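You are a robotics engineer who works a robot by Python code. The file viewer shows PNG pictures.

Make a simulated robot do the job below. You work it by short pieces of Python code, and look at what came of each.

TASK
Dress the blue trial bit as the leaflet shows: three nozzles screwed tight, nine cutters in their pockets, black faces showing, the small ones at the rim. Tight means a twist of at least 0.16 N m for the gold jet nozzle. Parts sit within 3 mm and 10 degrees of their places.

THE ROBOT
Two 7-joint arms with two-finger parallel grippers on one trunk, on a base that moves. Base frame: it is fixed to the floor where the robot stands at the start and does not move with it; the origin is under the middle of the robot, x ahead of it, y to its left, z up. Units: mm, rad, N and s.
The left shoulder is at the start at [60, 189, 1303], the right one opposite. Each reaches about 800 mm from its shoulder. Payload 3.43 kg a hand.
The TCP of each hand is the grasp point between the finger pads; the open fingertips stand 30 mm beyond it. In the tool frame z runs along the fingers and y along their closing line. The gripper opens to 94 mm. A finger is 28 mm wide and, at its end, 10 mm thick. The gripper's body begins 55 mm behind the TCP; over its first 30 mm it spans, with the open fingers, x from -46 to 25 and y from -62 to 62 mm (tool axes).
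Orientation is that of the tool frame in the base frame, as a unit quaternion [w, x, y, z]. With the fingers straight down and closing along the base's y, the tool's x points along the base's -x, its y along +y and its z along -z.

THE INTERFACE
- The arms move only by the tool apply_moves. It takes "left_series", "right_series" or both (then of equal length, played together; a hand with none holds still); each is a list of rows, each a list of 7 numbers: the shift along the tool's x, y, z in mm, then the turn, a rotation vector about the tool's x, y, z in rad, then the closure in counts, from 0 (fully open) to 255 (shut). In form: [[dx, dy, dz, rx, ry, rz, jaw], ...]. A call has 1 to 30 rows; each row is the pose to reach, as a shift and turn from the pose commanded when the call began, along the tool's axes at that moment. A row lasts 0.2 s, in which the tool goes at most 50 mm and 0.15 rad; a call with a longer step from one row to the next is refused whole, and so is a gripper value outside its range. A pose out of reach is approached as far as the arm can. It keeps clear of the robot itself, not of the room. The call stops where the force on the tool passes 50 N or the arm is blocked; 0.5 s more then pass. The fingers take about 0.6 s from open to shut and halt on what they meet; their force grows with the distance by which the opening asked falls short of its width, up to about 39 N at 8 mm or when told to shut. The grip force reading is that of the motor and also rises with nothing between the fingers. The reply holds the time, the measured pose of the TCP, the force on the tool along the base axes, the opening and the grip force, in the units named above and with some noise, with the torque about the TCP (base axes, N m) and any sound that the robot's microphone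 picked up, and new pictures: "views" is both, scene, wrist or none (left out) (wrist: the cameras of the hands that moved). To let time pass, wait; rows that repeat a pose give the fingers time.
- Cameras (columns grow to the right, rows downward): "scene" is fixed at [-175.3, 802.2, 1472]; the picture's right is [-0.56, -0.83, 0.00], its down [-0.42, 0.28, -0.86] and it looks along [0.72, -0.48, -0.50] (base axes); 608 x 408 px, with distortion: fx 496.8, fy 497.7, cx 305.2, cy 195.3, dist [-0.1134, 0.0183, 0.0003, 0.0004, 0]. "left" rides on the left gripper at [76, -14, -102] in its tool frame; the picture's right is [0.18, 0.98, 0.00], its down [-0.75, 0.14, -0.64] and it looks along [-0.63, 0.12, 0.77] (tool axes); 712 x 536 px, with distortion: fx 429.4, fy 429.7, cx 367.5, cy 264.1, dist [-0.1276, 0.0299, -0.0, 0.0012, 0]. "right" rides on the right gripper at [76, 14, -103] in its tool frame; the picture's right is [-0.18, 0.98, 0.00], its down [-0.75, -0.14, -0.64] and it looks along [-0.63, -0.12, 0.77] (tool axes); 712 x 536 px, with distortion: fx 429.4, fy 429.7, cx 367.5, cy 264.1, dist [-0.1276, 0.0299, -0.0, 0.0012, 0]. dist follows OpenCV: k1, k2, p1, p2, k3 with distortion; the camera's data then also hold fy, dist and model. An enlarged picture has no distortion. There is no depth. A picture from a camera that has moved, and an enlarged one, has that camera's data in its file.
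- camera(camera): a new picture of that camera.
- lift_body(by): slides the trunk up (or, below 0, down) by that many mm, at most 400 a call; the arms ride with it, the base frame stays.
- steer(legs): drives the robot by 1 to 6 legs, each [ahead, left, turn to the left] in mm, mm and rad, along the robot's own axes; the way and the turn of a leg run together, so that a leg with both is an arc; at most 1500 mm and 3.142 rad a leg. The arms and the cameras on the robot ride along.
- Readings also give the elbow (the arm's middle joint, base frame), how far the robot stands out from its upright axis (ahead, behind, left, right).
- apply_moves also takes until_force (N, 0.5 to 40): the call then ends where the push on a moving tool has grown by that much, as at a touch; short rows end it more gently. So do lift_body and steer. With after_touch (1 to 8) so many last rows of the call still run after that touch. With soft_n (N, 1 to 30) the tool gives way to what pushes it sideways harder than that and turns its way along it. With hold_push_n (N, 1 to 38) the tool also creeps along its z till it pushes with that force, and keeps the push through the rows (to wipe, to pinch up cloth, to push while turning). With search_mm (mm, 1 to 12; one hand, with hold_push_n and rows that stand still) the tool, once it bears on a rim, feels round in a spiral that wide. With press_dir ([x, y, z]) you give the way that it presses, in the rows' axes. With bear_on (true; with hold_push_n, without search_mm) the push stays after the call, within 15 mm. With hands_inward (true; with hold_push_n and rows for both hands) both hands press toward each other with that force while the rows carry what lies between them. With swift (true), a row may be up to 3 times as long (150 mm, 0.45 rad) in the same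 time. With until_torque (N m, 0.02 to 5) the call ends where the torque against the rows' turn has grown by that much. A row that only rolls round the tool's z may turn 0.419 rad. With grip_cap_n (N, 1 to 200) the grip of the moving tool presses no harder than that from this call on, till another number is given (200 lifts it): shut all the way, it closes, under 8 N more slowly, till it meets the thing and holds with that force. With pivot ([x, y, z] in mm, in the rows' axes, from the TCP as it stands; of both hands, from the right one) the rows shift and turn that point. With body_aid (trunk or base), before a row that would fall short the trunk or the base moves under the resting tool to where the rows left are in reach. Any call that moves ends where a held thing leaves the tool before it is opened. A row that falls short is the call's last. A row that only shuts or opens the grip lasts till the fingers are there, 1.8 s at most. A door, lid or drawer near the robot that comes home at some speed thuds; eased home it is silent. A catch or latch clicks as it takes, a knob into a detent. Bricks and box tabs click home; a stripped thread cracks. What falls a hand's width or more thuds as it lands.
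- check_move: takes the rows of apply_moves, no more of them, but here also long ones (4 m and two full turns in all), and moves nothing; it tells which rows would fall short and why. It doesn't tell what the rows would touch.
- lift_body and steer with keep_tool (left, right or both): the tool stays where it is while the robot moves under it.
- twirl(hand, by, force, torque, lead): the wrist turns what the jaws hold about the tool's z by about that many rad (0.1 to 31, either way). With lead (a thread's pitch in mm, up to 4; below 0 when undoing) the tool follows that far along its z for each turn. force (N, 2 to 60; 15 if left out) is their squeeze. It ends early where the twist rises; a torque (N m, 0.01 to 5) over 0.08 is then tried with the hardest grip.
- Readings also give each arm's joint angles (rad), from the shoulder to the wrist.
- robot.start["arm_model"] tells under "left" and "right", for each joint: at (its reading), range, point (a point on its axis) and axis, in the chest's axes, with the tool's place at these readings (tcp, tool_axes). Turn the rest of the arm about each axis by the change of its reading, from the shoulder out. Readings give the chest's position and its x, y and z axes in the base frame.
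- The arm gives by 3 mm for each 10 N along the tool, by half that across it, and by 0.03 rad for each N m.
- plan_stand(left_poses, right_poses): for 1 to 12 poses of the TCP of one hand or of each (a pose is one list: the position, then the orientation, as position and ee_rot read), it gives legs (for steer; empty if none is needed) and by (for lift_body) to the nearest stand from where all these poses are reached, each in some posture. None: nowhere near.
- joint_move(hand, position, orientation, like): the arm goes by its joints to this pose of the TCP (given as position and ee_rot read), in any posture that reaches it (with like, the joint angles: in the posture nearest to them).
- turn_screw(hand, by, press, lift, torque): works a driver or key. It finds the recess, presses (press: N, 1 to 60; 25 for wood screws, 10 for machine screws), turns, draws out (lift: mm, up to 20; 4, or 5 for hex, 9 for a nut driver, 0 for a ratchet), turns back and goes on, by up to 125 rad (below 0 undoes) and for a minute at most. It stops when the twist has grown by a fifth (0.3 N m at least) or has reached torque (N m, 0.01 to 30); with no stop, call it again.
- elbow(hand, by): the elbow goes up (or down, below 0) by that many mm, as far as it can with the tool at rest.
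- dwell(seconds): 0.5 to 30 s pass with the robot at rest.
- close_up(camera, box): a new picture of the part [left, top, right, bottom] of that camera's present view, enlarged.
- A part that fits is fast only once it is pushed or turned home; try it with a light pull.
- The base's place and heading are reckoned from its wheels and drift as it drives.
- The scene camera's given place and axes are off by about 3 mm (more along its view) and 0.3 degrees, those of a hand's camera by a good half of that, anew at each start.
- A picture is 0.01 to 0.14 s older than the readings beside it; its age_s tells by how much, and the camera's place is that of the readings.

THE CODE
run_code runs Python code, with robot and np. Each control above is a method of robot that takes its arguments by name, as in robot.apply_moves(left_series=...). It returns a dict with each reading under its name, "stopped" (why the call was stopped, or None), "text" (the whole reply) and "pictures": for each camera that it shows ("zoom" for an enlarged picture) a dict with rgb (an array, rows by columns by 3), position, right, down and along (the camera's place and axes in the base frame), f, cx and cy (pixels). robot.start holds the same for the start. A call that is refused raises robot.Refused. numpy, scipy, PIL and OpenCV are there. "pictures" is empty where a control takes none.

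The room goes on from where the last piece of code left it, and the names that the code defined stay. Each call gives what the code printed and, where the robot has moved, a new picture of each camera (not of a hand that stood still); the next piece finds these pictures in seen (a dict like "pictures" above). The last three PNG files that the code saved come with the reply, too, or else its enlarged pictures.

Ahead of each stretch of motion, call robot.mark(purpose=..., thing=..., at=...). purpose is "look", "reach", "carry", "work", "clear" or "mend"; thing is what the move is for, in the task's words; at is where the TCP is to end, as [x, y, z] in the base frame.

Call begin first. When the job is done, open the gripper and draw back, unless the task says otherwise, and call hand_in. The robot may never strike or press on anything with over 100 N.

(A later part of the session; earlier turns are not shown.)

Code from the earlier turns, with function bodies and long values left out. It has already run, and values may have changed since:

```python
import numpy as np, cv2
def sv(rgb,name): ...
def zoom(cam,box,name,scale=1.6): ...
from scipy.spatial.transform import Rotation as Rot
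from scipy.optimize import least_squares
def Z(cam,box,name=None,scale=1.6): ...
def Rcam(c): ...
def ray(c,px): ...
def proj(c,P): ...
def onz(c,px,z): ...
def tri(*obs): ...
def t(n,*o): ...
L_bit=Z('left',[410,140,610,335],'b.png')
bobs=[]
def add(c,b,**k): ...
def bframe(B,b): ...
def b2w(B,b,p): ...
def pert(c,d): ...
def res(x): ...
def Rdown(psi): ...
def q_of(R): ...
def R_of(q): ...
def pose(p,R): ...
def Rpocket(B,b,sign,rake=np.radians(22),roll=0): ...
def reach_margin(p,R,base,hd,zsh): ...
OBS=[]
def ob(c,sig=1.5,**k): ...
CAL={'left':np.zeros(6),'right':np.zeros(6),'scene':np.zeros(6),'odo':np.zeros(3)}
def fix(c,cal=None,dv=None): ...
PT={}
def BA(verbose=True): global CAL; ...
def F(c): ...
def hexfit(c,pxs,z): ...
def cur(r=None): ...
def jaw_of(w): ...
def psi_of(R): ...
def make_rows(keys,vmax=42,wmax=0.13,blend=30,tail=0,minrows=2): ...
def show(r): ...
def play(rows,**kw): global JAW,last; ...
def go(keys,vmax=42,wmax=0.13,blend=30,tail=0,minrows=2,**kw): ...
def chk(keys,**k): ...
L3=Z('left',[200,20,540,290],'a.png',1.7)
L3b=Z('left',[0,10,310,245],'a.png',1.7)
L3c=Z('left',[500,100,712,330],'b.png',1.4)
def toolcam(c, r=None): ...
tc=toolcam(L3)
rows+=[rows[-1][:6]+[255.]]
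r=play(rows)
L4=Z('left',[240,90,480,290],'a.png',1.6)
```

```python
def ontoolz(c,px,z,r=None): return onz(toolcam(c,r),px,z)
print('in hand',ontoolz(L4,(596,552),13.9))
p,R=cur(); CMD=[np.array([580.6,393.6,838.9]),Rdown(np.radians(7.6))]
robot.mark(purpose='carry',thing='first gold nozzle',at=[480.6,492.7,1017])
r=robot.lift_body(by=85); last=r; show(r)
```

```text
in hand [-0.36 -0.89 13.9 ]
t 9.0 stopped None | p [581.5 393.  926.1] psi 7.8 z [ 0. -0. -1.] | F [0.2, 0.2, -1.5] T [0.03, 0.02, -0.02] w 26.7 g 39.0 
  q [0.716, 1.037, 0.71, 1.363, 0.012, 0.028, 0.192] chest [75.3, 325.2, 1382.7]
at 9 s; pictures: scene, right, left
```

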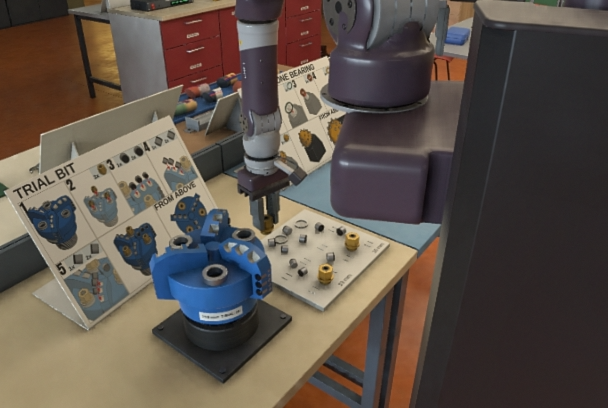

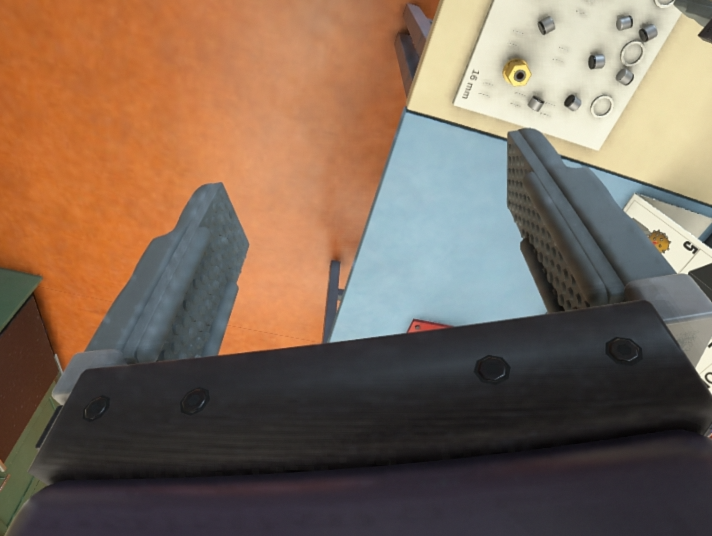

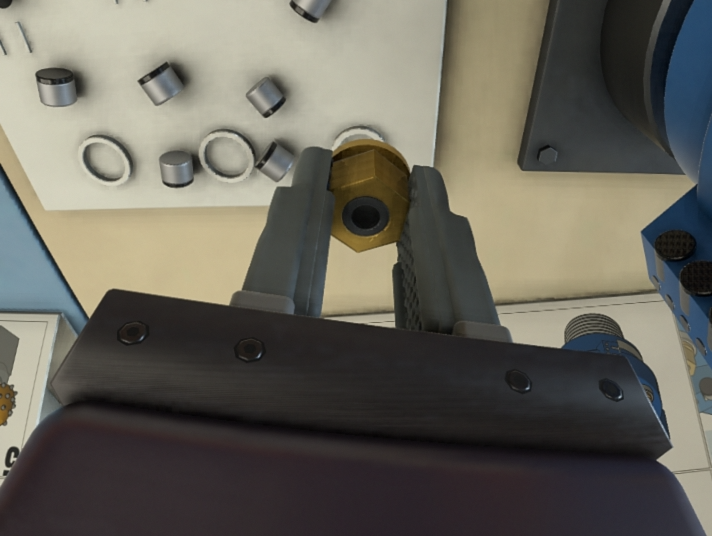

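```python
CMD=[np.array([581.0,393.3,925.0]),Rdown(np.radians(7.7))]; JAW=255.
def make_rows(keys,vmax=42,wmax=0.13,blend=30,tail=0,minrows=2):
    p0,R0=CMD; K=[(p0,R0,JAW)]+[(np.array(p,float),R,j) for p,R,j in keys]
    ps=[];Rs=[];js=[]
    for (pa,Ra,ja),(pb,Rb,jb) in zip(K[:-1],K[1:]):
        rv=Rot.from_matrix(Ra.T@Rb).as_rotvec()
        n=max(int(max(np.linalg.norm(pb-pa),np.linalg.norm(rv)/wmax*vmax)*4),2)
        for i in range(n):
            u=i/n; ps.append(pa+(pb-pa)*u); Rs.append(Ra@Rot.from_rotvec(rv*u).as_matrix()); js.append(ja+(jb-ja)*u)
    ps.append(K[-1][0]);Rs.append(K[-1][1]);js.append(K[-1][2])
    ps=np.array(ps);Rs=np.array(Rs);js=np.array(js);N=len(ps)
    def at(s):
        i=int(round(s*(N-1))); w=min(int(blend*4),i,N-1-i)
        return ps[i-w:i+w+1].mean(0),Rot.from_matrix(Rs[i-w:i+w+1]).mean().as_matrix(),js[i]
    T=(N-1)/4/vmax; n=max(int(np.ceil(T+1.5)),minrows); ta=min(1.5,n/2)
    v=1/(n-ta); rows=[]
    for k in range(1,n+1):
        s=0.5*v*k*k/ta if k<=ta else (1-0.5*v*(n-k)**2/ta if k>=n-ta else v*(k-ta/2))
        p,R,j=at(min(s,1.))
        rows.append([float(a) for a in np.r_[R0.T@(p-p0),Rot.from_matrix(R0.T@R).as_rotvec(),j]])
    return rows+[list(rows[-1]) for _ in range(tail)]
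ERR=[]
def play(rows,**kw):
    global last,JAW,CMD
    r=robot.apply_moves(left_series=rows,**kw); last=r; JAW=rows[-1][6]; show(r)
    p0,R0=CMD; e=np.array(rows[-1]); pc=p0+R0@e[:3]; Rc=R0@Rot.from_rotvec(e[3:6]).as_matrix(); p,R=cur(r)
    print('  err',p-pc,np.degrees(Rot.from_matrix(R@Rc.T).as_rotvec()))
    if r['stopped'] or kw.get('hold_push_n') or np.linalg.norm(p-pc)>8: CMD=[p,R]; print('  cmd reset to measured')
    else: CMD=[pc,Rc]; ERR.append((pc,p-pc))
    return r
r=go([([565,400,1060],Rdown(np.radians(30)),255),([480.6,492.7,1082],Rdown(np.radians(70)),255)],blend=45)
L5=Z('left',[150,0,560,290],'a.png',1.7)
```

```text
t 11.7 stopped None | p [ 479.7  493.2 1084.2] psi 70.0 z [-0.  0. -1.] | F [-0.4, -0.2, -1.9] T [-0.03, 0.02, -0.01] w 26.7 g 39.0 
  q [1.103, 0.464, 0.677, 2.086, 0.033, -0.087, 0.871] chest [75.6, 324.6, 1385.1]
   ["left joints allow a turn about the tool's z of: [6.283, -4.887]"]
  err [-0.9  0.5  2.2] [ 0.09  0.07 -0.04]
at 12 s; pictures: scene, left, a.png
```

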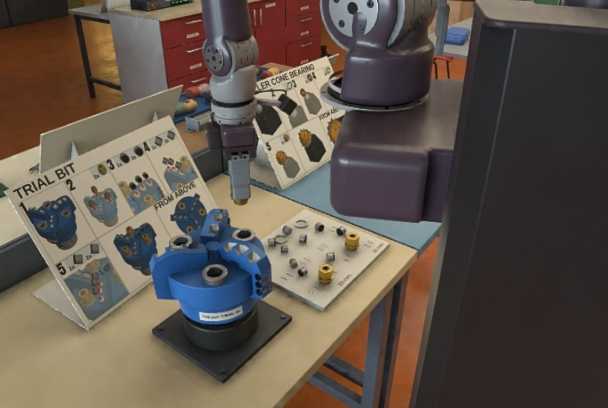

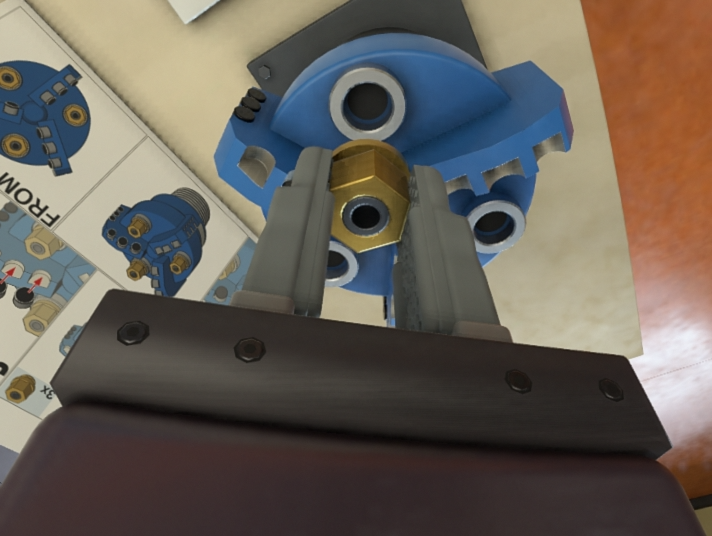

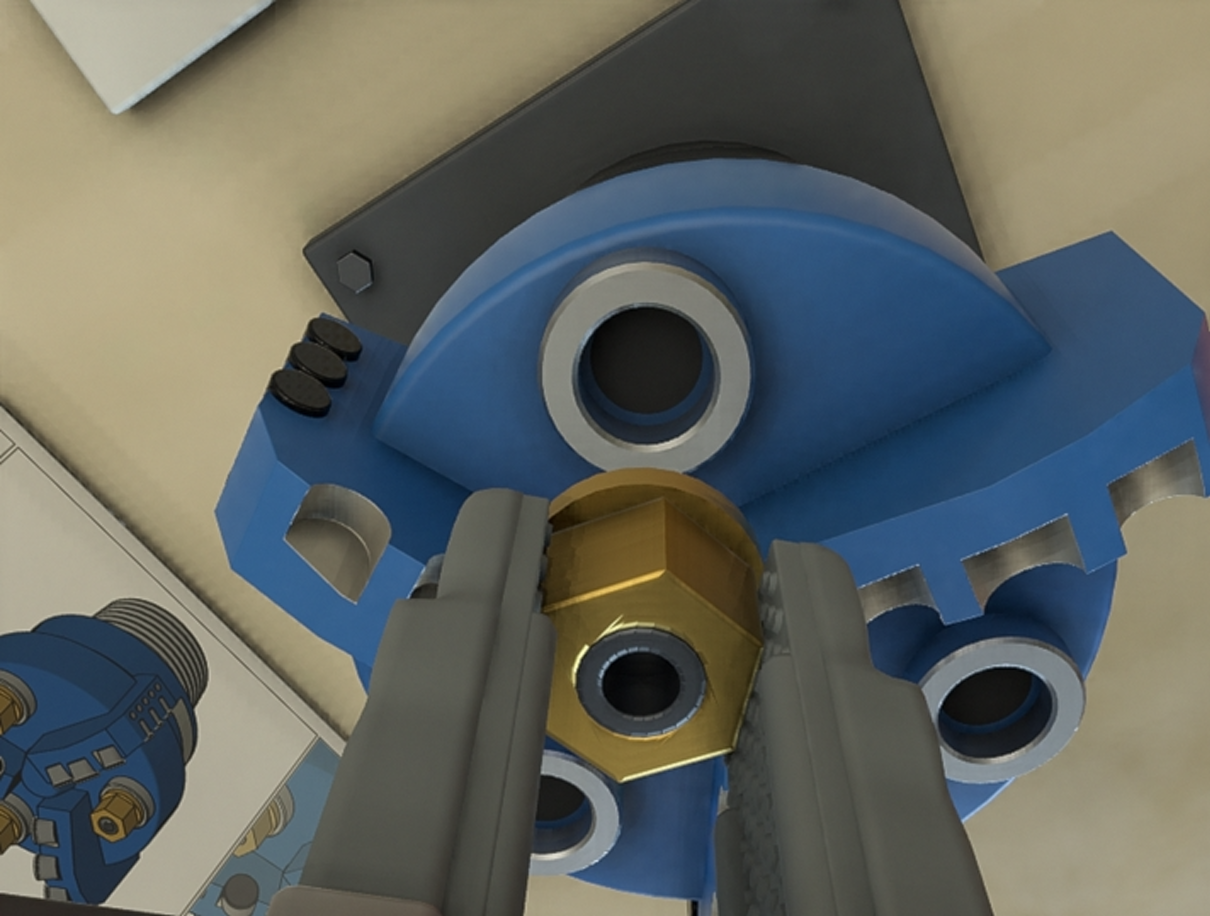

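```python
L5a=Z('left',[205,75,345,200],'a.png',1.6)
L5b=Z('left',[435,110,585,260],'b.png',1.6)
def draw(c,curves,name,crop=None,sc=1):
    im=np.ascontiguousarray(c['rgb'].copy()); cc=F(c)
    for k,cv in enumerate(curves):
        P=proj(cc,np.array(cv).reshape(-1,3))
        for p in P:
            if np.all(np.abs(p)<5000): cv2.circle(im,(int(round(p[0]*8)),int(round(p[1]*8))),12 if len(P)>1 else 24,(255,0,0) if k%2==0 else (0,255,0),-1,cv2.LINE_AA,3)
    if crop: im=im[crop[1]:crop[3],crop[0]:crop[2]]
    if sc!=1: im=cv2.resize(im,None,fx=sc,fy=sc,interpolation=cv2.INTER_CUBIC)
    sv(im,name)
def circ(c,r,n=48,ax=(0,0,1.),a0=0,a1=2*np.pi):
    ax=np.array(ax,float); u=np.cross([0,0,1.],ax) if abs(ax[2])<.99 else np.array([1.,0,0]); u/=np.linalg.norm(u); v=np.cross(ax,u)
    a=np.linspace(a0,a1,n,endpoint=False); return np.array(c)+r*(np.outer(np.cos(a),u)+np.outer(np.sin(a),v))
from scipy.ndimage import map_coordinates, gaussian_filter
def edgefit(cc,fun,x0,w=8,iters=4,sig=1.2,prior=None):
    """fun(x)-> list of (points Nx3, tangents Nx3); snaps to the strongest edge near each"""
    im=gaussian_filter(cc['rgb'].astype(float),(sig,sig,0)); x=np.array(x0,float)
    for it in range(iters):
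        P,T=fun(x); p=proj(cc,P); t_=proj(cc,P+0.01*T)-p; t_/=np.linalg.norm(t_,axis=1)[:,None]; n=np.c_[-t_[:,1],t_[:,0]]
        ww=max(w*(0.65**it),2.5); s=np.arange(-ww,ww+.01,.25); q=p[:,None,:]+s[None,:,None]*n[:,None,:]
        pr=np.stack([map_coordinates(im[...,k],[q[...,1],q[...,0]],order=1,mode='nearest') for k in range(3)],-1)
        g=np.linalg.norm(np.gradient(pr,axis=1),axis=2)*4; i=(g*np.exp(-(s/ww)**2*0.5)).argmax(1); gm=g[np.arange(len(i)),i]
        tgt=p+s[i][:,None]*n; wt=np.clip(gm/6,0,1)*((i>0)&(i<len(s)-1))
        def f(x):
            e=((proj(cc,fun(x)[0])-tgt)*n).sum(1)*wt
            return e if prior is None else np.r_[e,prior(x)]
        so=least_squares(f,x,loss='cauchy',f_scale=1.0); x=so.x
    return x,float(np.median(np.abs(so.fun)))
def fitring(c,P0,r0,w=8):
    def fun(x):
        P=circ([x[0],x[1],P0[2]],x[2],90); T=np.cross([0,0,1.],P-[x[0],x[1],P0[2]]); return P,T/x[2]
    x,e=edgefit(F(c),fun,[P0[0],P0[1],r0],w); return np.array([x[0],x[1],P0[2]]),x[2],e
for px,n in [((647,369),'H1'),((1001,708),'H0')]:
    P0=onz(F(L5),px,967.5)
    for r0 in (12.3,17.3): 
        P,rr_,e=fitring(L5,P0,r0,6); print(n,P,rr_,e,proj(F(L5),P))
```

```text
H1 [481.92 492.58 967.5 ] 13.052576456014327 0.6832871303735386 [647.93 376.12]
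H1 [481.38 490.43 967.5 ] 16.66330190582638 0.3324561570922148 [649.01 364.1 ]
H0 [416.13 580.75 967.5 ] 12.761460398397725 0.08625156188792056 [994.23 713.37]
H0 [414.04 579.16 967.5 ] 16.66548554511558 0.36849961480887117 [1003.81  706.51]
at 12 s; pictures: a.png, b.png
```

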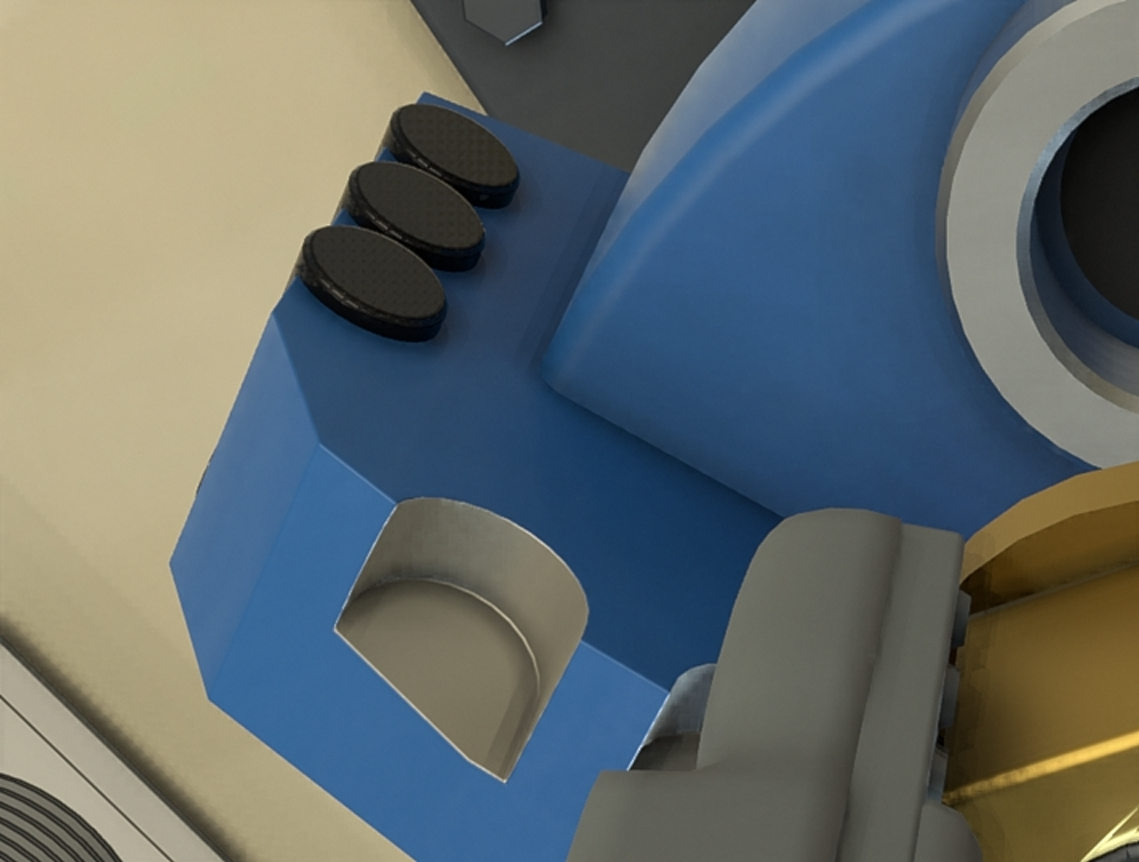

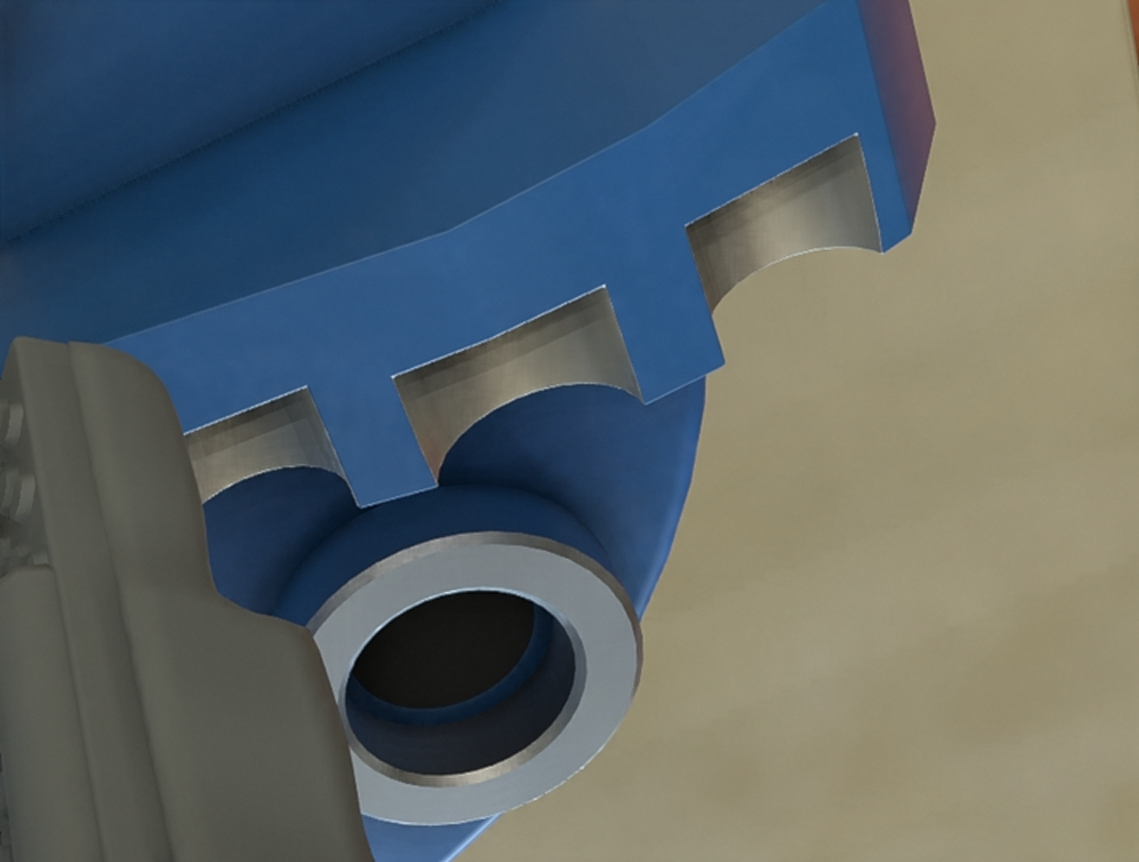

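```python
for c,b,n,p in bobs:
    if n!='H' and not (n=='BG' and c is L_bit): ob(c,2.5 if c['cam']=='scene' else 2,**{f'b{b}{n}':p})
def obb(c,b,sig=2,**k): ob(c,sig,**{f'b{b}{n}':p for n,p in k.items()})
obb(L5a,1,3,FG=(273,315),FO=(320,444),BG=(170,564),BO=(208,698),P3fo=(397,503),P3bo=(334,629),P3bi=(506,782),P3fi=(582,640),P2fo=(669,691))
obb(L5b,0,3,P3bo=(857,133),P3bi=(684,227),P3fi=(724,363),P3fo=(883,253),FO=(912,233),FG=(936,123),P2bo=(605,285),P2fo=(645,404),P2bi=(391,377),P2fi=(437,486),P1bo=(307,386),P1fo=(359,507))
ob(L5,2,FL=(117,113),bolt=(354,271)); ob(L3c,2,bolt=(339,243)); 
def ringpx(c,pxs,z):
    P=np.array([onz(F(c),p,z) for p in pxs]); s=least_squares(lambda x:np.hypot(P[:,0]-x[0],P[:,1]-x[1])-x[2],[*P[:,:2].mean(0),12])
    print('ring',s.x,s.fun); return proj(F(c),[s.x[0],s.x[1],z])
ob(L5,2,H1=ringpx(L5,[(572,372),(721,378),(648,298),(645,451)],967)); ringpx(L5,[(544,368),(750,378),(648,263),(600,463),(700,460)],967)
ob(L5b,3,H0=ringpx(L5b,[(586,665),(478,586),(447,787),(340,705),(560,745)],967))
TOOLOBS=[(toolcam(L5),(642,683))]
# raw tool-frame copies for the constraint 'a gripped part is centred on y=0'
def rawtool(c,r=None):
    p,R=cur(r); c2=dict(c); c2['position']=R.T@(c['position']-p)
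    for k in ('right','down','along'): c2[k]=R.T@c[k]
    return c2
TOOLOBS=[(rawtool(L5),(642,683),14.)]
def BA(verbose=True,only=None):
    global CAL
    cnt={}
    for o in OBS: cnt[o[1]]=cnt.get(o[1],0)+1
    nm=sorted(n for n in cnt if cnt[n]>1)
    views=[]
    for o in OBS:
        if not any(o[0] is v for v in views): views.append(o[0])
    keys=[(v['cam'],tuple(np.round(v['position'],0))) for v in views]; uk=sorted(set(keys))
    grp=[[o for o in OBS if o[0] is v and o[1] in nm] for v in views]
    gi=[np.array([nm.index(o[1]) for o in g],int) for g in grp]; gp=[np.array([o[2] for o in g]) for g in grp]; gs=[np.array([o[3] for o in g]) for g in grp]
    for n in nm:
        if n not in PT: PT[n]=tri(*[(fix(o[0]),o[2]) for o in OBS if o[1]==n])[0]
    lite=[{k:v for k,v in c.items() if k!='rgb'} for c in views]
    def un(x): return {'left':x[:6],'right':x[6:12],'scene':x[12:18],'odo':x[18:21]}, x[21:21+6*len(uk)].reshape(-1,6), x[21+6*len(uk):].reshape(-1,3)
    def f(x):
        cal,dv,P=un(x); out=[]
        for v,k,i,p,s in zip(lite,keys,gi,gp,gs):
            if len(i): out.append(((proj(fix(v,cal,dv[uk.index(k)]),P[i])-p)/s[:,None]).ravel())
        h=np.array([1.2,1.2,2,.002,.002,.002])
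        out+=[cal['left']/h,cal['right']/h,cal['scene']/[2.5,2.5,4,.004,.004,.004],cal['odo']/[6,6,.015],(dv/[.3,.3,.3,.0012,.0012,.0012]).ravel()]
        out+=[[onz(pert(c,cal['left']),px,z)[1]/0.2] for c,px,z in TOOLOBS]
        return np.concatenate(out)
    x0=np.concatenate([CAL['left'],CAL['right'],CAL['scene'],CAL['odo'],np.zeros(6*len(uk))]+[PT[n] for n in nm])
    s=least_squares(f,x0,x_scale='jac',loss='soft_l1',f_scale=2,max_nfev=15); cal,dv,P=un(s.x); CAL={k:v.copy() for k,v in cal.items()}
    C=np.linalg.inv(s.jac.T@s.jac); sd=np.sqrt(np.diag(C))
    for n,p in zip(nm,P): PT[n]=p.copy()
    for v,k in zip(views,keys): v['dv']=dv[uk.index(k)].copy()
    if verbose:
        print('cost',s.cost,'n',len(s.fun))
        for k,v in CAL.items(): print(k,v[:-3] if k!='odo' else v[:2],np.degrees(v[-3:] if k!='odo' else v[2]))
        print('left sd',sd[:3],np.degrees(sd[3:6]))
        for n,p,e in zip(nm,P,sd[21+6*len(uk):].reshape(-1,3)):
            if only is None or n.startswith(only): print(n,p,e)
        print('max dv',np.abs(dv[:,:3]).max(),np.degrees(np.abs(dv[:,3:]).max()))
    for v,g in zip(views,grp):
        for o in g:
            e=proj(fix(v,None,v['dv']),PT[o[1]])-o[2]
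            if np.abs(e).max()>2.5*o[3]: print('resid',v['cam'],np.round(v['position']),o[1],e)
import time; t0=time.time(); BA(only=('H','n','F','N','b0','b1')); print(time.time()-t0)
```

```text
ring [482.26 493.01  14.06] [-0.14 -0.14  0.15  0.14]
ring [482.05 492.52  19.39] [-0.17 -0.18  0.16  0.09  0.1 ]
ring [415.29 582.15  14.07] [-0.53  0.19 -0.27 -0.01  0.62]
cost 42.89159750711672 n 354
left [ 1.79  1.71 -2.  ] [ 0.15 -0.11 -0.4 ]
right [0.62 0.25 2.36] [0.06 0.01 0.  ]
scene [-1.82  1.77 -7.44] [-0.32 -0.05  0.18]
odo [ 1.   -0.02] 0.111526939427952
left sd [0.37 0.91 1.17] [0.08 0.09 0.1 ]
FL [633.76 454.92 791.22] [0.88 0.61 2.05]
FR [722.52 201.75 790.95] [1.11 0.79 1.94]
H0 [412.95 583.08 967.81] [0.68 0.87 1.67]
H1 [480.33 494.32 967.6 ] [0.57 0.59 1.66]
NL [399.77 373.6  790.14] [0.64 0.63 1.82]
NR [488.66 119.04 789.82] [0.8  0.89 2.11]
b0FG [370.53 522.65 967.27] [0.65 0.66 1.52]
b0FO [378.08 525.32 983.37] [0.64 0.66 1.5 ]
b0P1bo [434.13 529.16 989.28] [0.54 0.64 1.5 ]
b0P1fo [429.21 542.96 989.26] [0.57 0.67 1.5 ]
b0P2bi [426.71 528.3  991.1 ] [0.55 0.64 1.5 ]
b0P2bo [408.2  521.59 992.12] [0.57 0.63 1.49]
b0P2fi [422.26 540.62 991.17] [0.57 0.67 1.5 ]
b0P2fo [403.66 534.32 991.98] [0.59 0.66 1.49]
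b0P3bi [401.32 517.52 991.02] [0.58 0.63 1.49]
b0P3bo [384.73 514.33 984.28] [0.61 0.63 1.5 ]
b0P3fi [396.64 531.51 991.36] [0.6  0.66 1.49]
b0P3fo [380.84 526.35 984.38] [0.63 0.66 1.5 ]
b1BO [564.65 512.3  983.96] [0.67 0.56 1.56]
b1FO [547.96 493.07 983.91] [0.61 0.52 1.55]
b1P1bo [513.89 542.04 988.63] [0.87 0.63 1.59]
b1P1fo [504.14 530.68 988.73] [0.85 0.61 1.59]
b1P2bi [518.48 535.78 990.19] [0.88 0.62 1.59]
b1P2bo [533.69 523.72 992.96] [0.92 0.61 1.6 ]
b1P2fi [510.14 525.92 990.07] [0.86 0.6  1.59]
b1P2fo [524.45 512.95 993.19] [0.56 0.55 1.52]
b1P3bi [540.02 519.27 992.23] [0.6  0.57 1.53]
b1P3bo [550.99 506.55 986.73] [0.63 0.55 1.55]
b1P3fi [530.24 508.19 992.21] [0.57 0.54 1.52]
b1P3fo [542.53 497.45 986.69] [0.6  0.52 1.55]
nA [461.4  325.31 826.98] [0.67 0.56 1.78]
nB [580.41 393.01 828.12] [0.6  0.46 1.75]
nC [519.95 208.14 827.63] [0.73 0.68 1.94]
max dv 0.27047771515839897 0.08562177952433872
resid left [ 220.  357. 1308.] H0 [-5.43 11.91]
18.89474129676819
at 12 s; pictures: none, as the robot has not moved
```

```python
print('in hand',ontoolz(L5,(642,683),12.9))
S5=Z('scene',[215,180,265,214],'a.png',2)
S5b=Z('scene',[305,258,347,288],'b.png',2)
p,R=cur(); print([proj(F(S5),p+[0,0,-d]) for d in (30,40,50)])
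print([proj(F(S5b),PT['nA']+[0,0,-d]) for d in (0,20,25,37)], S5b['f'], np.linalg.norm(PT['nA']-S5b['position']))
```

```text
in hand [-0.51 -0.41 12.9 ]
[array([638.06, 292.88]), array([647.79, 415.31]), array([657.4 , 536.28])]
[array([596.94, 281.14]), array([592.29, 486.33]), array([591.14, 536.99]), array([588.41, 657.58])] 13430.2 1024.1389134734513
at 12 s; pictures: a.png, b.png
```

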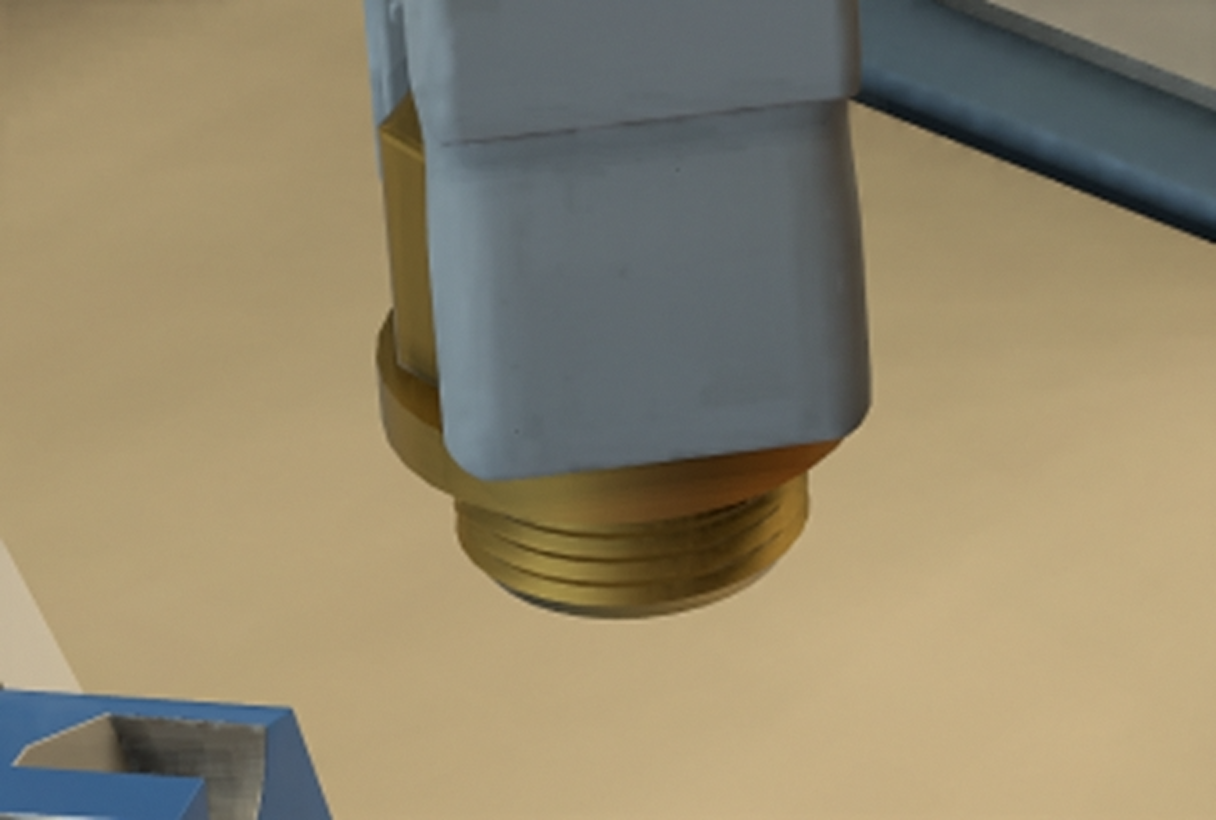

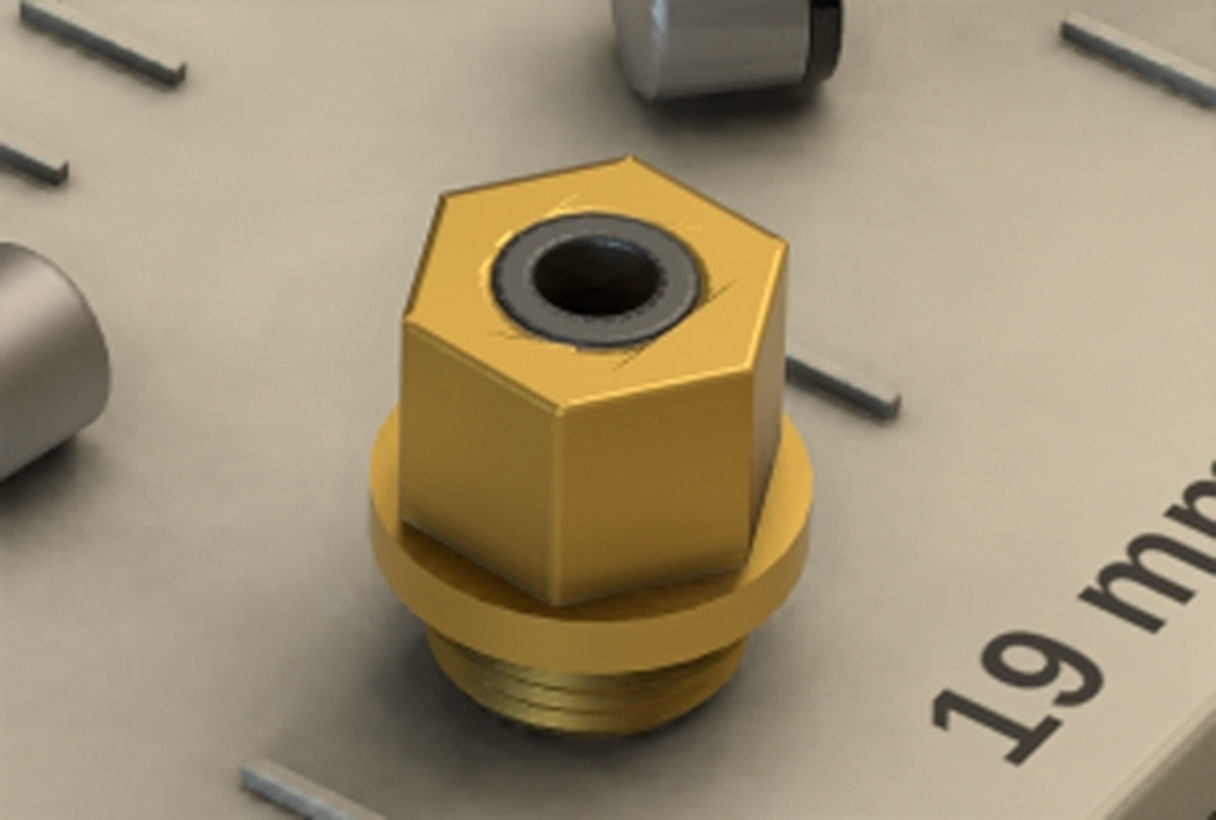

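```python
def bias(n=2): return np.mean([e for p,e in ERR[-n:]],0)
R70=Rdown(np.radians(70)); tgt=np.array([480.1,493.8,1023.])
r=go([(tgt-[-0.7,0.4,2],R70,255)],vmax=25)
p,R=cur(); d=tgt-p; print('residual',d)
if np.hypot(*d[:2])<2.5:
    r=go([(CMD[0]+[d[0],d[1],-3],R70,255),(CMD[0]+[d[0],d[1],-20],R70,255)],vmax=3,blend=1,until_force=4)
L6=Z('left',[240,90,480,290],'a.png',1.6)
S6=Z('scene',[215,200,285,250],'b.png',1.6)
```

```text
t 12.9 stopped None | p [ 479.   493.5 1021.8] psi 70.0 z [-0.  0. -1.] | F [0.0, -0.5, -0.9] T [0.02, -0.02, -0.02] w 26.7 g 39.3 
  q [1.11, 0.703, 0.721, 1.934, 0.012, -0.22, 0.881] chest [75.0, 324.5, 1388.5]
   ["left joints allow a turn about the tool's z of: [3.84, -2.094]"]
  err [-1.8  0.1  0.8] [ 0.25  0.04 -0.04]
residual [1.1 0.3 1.2]
t 14.3 stopped stopped in row 5 (left hand): the force on the tool changed by as much as was asked; the commanded pose now lies on the row's line, as far along as the tool got | p [ 479.   493.7 1016.4] psi 70.0 z [ 0.  0. -1.] | F [-0.1, -0.3, 0.0] T [-0.05, -0.02, 0.02] w 26.7 g 39.0 
  q [1.11, 0.723, 0.723, 1.916, 0.005, -0.222, 0.89] chest [75.2, 324.3, 1388.5]
   ["left joints allow a turn about the tool's z of: [3.84, -2.094]", "stopped in row 5 (left hand): the force on the tool changed by as much as was asked; the commanded pose now lies on the row's line, as far along as the tool got"]
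  err [-2.9 -0.  15.4] [ 0.    0.   -0.04]
  cmd reset to measured
at 14 s; pictures: scene, left, a.png, b.png
```

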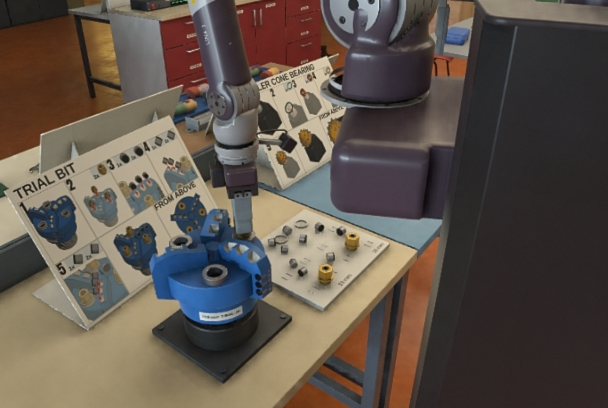

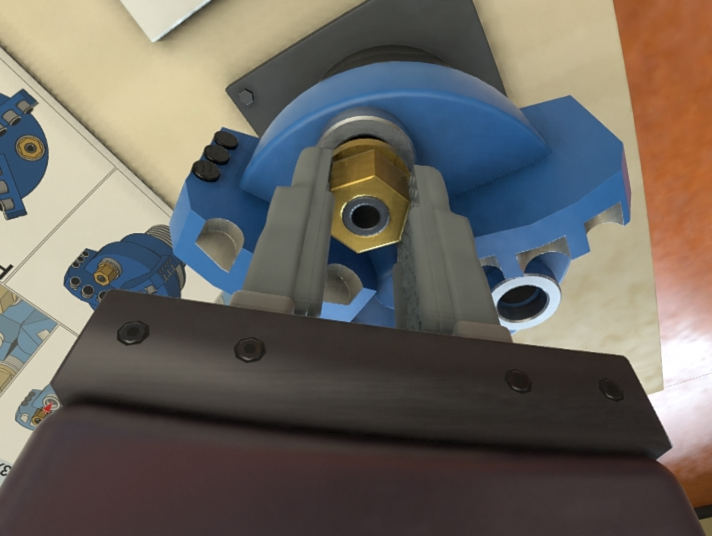

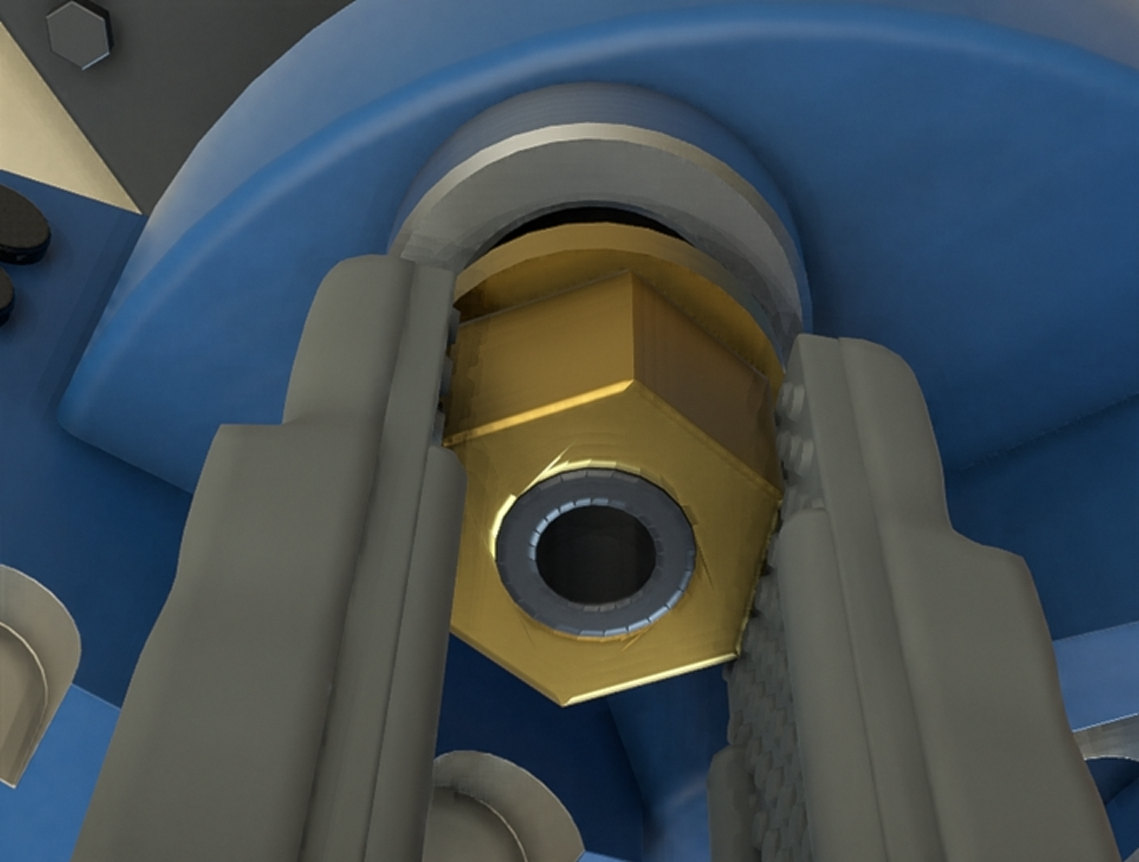

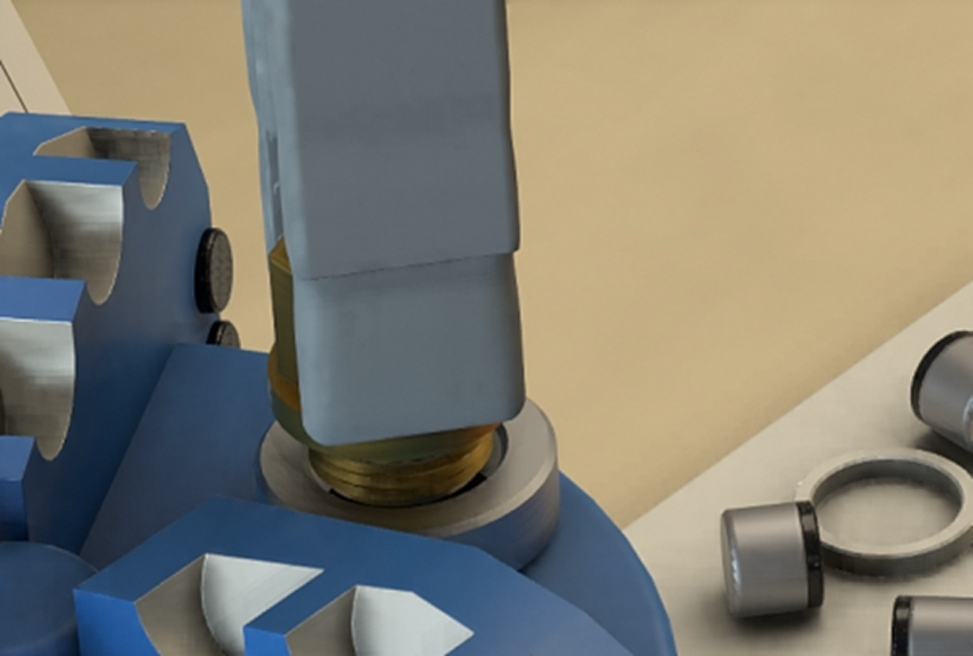

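```python
p,R=cur(); ax=p+R@[-0.5,0,0]; print('nozzle axis',ax)
draw(L6,[circ(PT['H1'],19.4,72),circ(PT['H1'],13.8,72),circ(p+R@[-0.5,0,37.9],17,72),circ(p+R@[-0.5,0,32.9],17,72)],'a.png')
draw(S6,[circ(PT['H1'],19.4,48),circ(PT['H1'],13.8,48),circ(p+R@[-0.5,0,47],12,48)],'b.png',crop=(200,330,620,600),sc=2.5)
```

```text
nozzle axis [ 479.17  494.17 1016.4 ]
at 14 s; pictures: a.png, b.png
```

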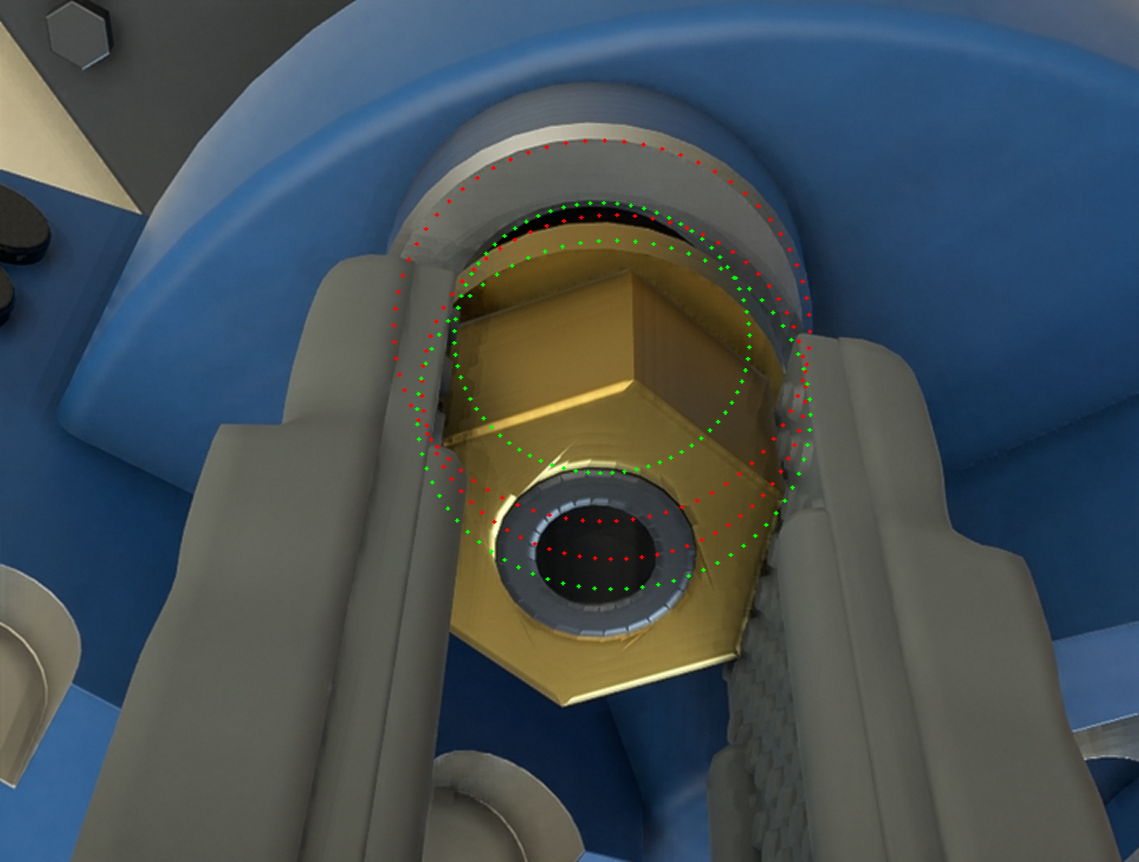

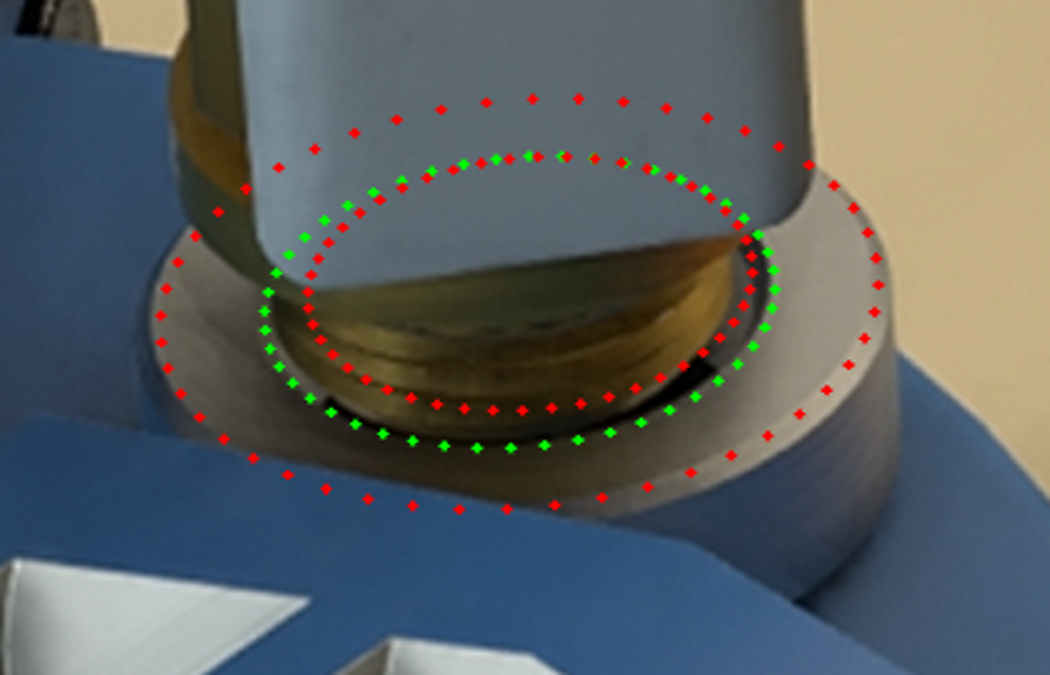

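```python
robot.mark(purpose='work',thing='first gold nozzle',at=[480.3,493.5,1006])
r=play([[0,0,0,0,0,0,255.]]*3,hold_push_n=8,search_mm=2)
S6=Z('scene',[215,200,285,250],'b.png',1.6)
```

```text
t 31.6 stopped None | p [ 480.6  493.  1011.1] psi 68.1 z [-0.  0. -1.] | F [1.7, -5.1, 1.9] T [-0.08, -0.01, 0.05] w 26.7 g 38.6 
  q [1.115, 0.73, 0.735, 1.895, -0.007, -0.22, 0.866] chest [75.1, 324.1, 1389.1]
   ["left joints allow a turn about the tool's z of: [3.84, -2.094]", 'the left tool went since the first touch: [-0.1, 0.0, 0.0]']
  err [ 1.6 -0.7 -5.3] [ 0.09  0.07 -1.88]
  cmd reset to measured
at 32 s; pictures: scene, left, b.png
```

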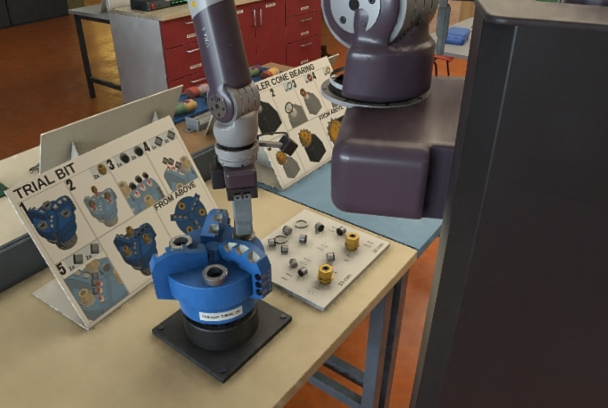

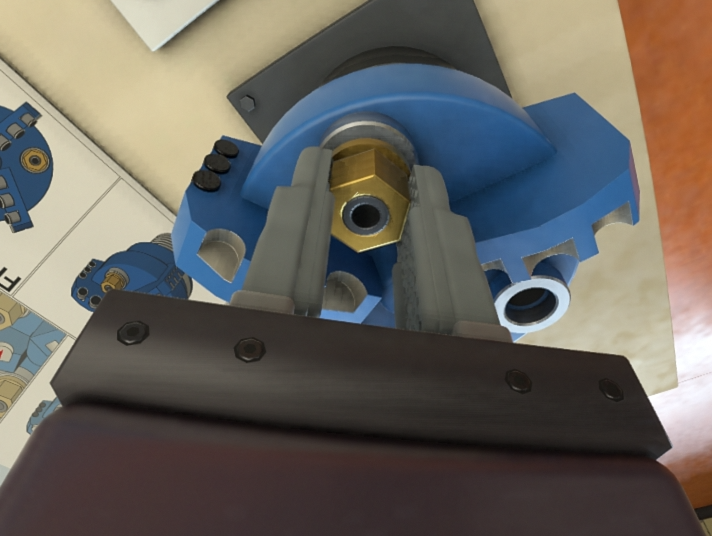

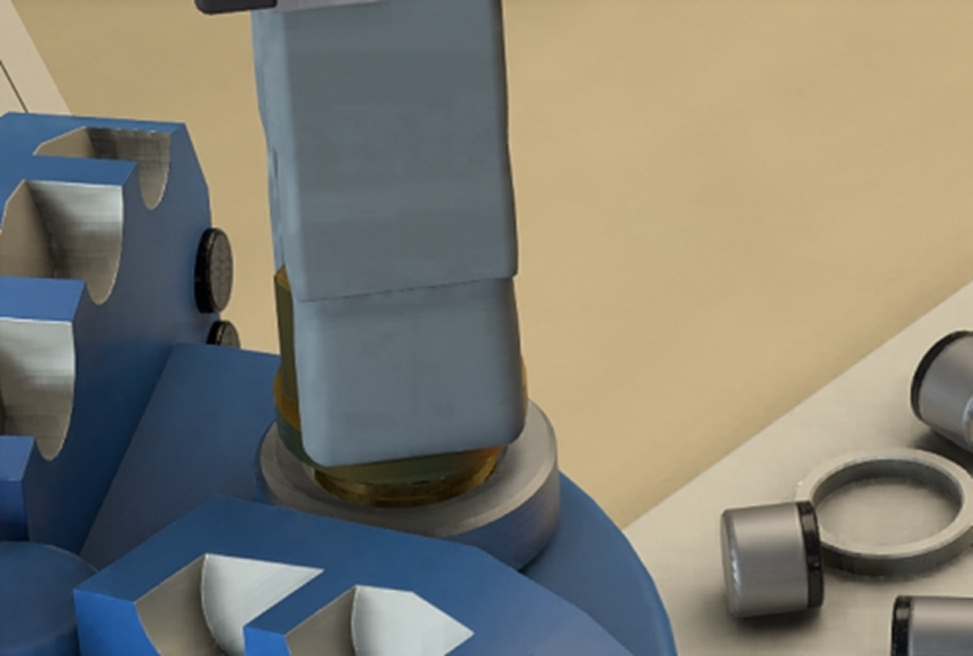

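```python
def twirl(by,**k):
    global last,CMD,JAW
    r=robot.twirl(hand='left',by=by,**k); last=r; show(r); CMD=list(cur(r)); JAW=jaw_of(r['left_width']); return r
r=twirl(6.3,force=15,torque=0.3,lead=2.0)
S6=Z('scene',[215,200,285,250],'b.png',1.6)
L6=Z('left',[240,90,480,290],'a.png',1.6)
```

```text
t 48.9 stopped None | p [ 479.2  493.8 1009.7] psi -111.5 z [ 0.  0. -1.] | F [-1.1, -0.4, -0.4] T [0.01, 0.0, 0.01] w 41.7 g 0.0 
  q [1.105, 0.693, 0.805, 1.85, 0.017, -0.209, -2.285] chest [74.8, 325.4, 1388.0]
   ['fingers rolled: 6.301', 'strokes: 3']
at 49 s; pictures: scene, left, b.png, a.png
```

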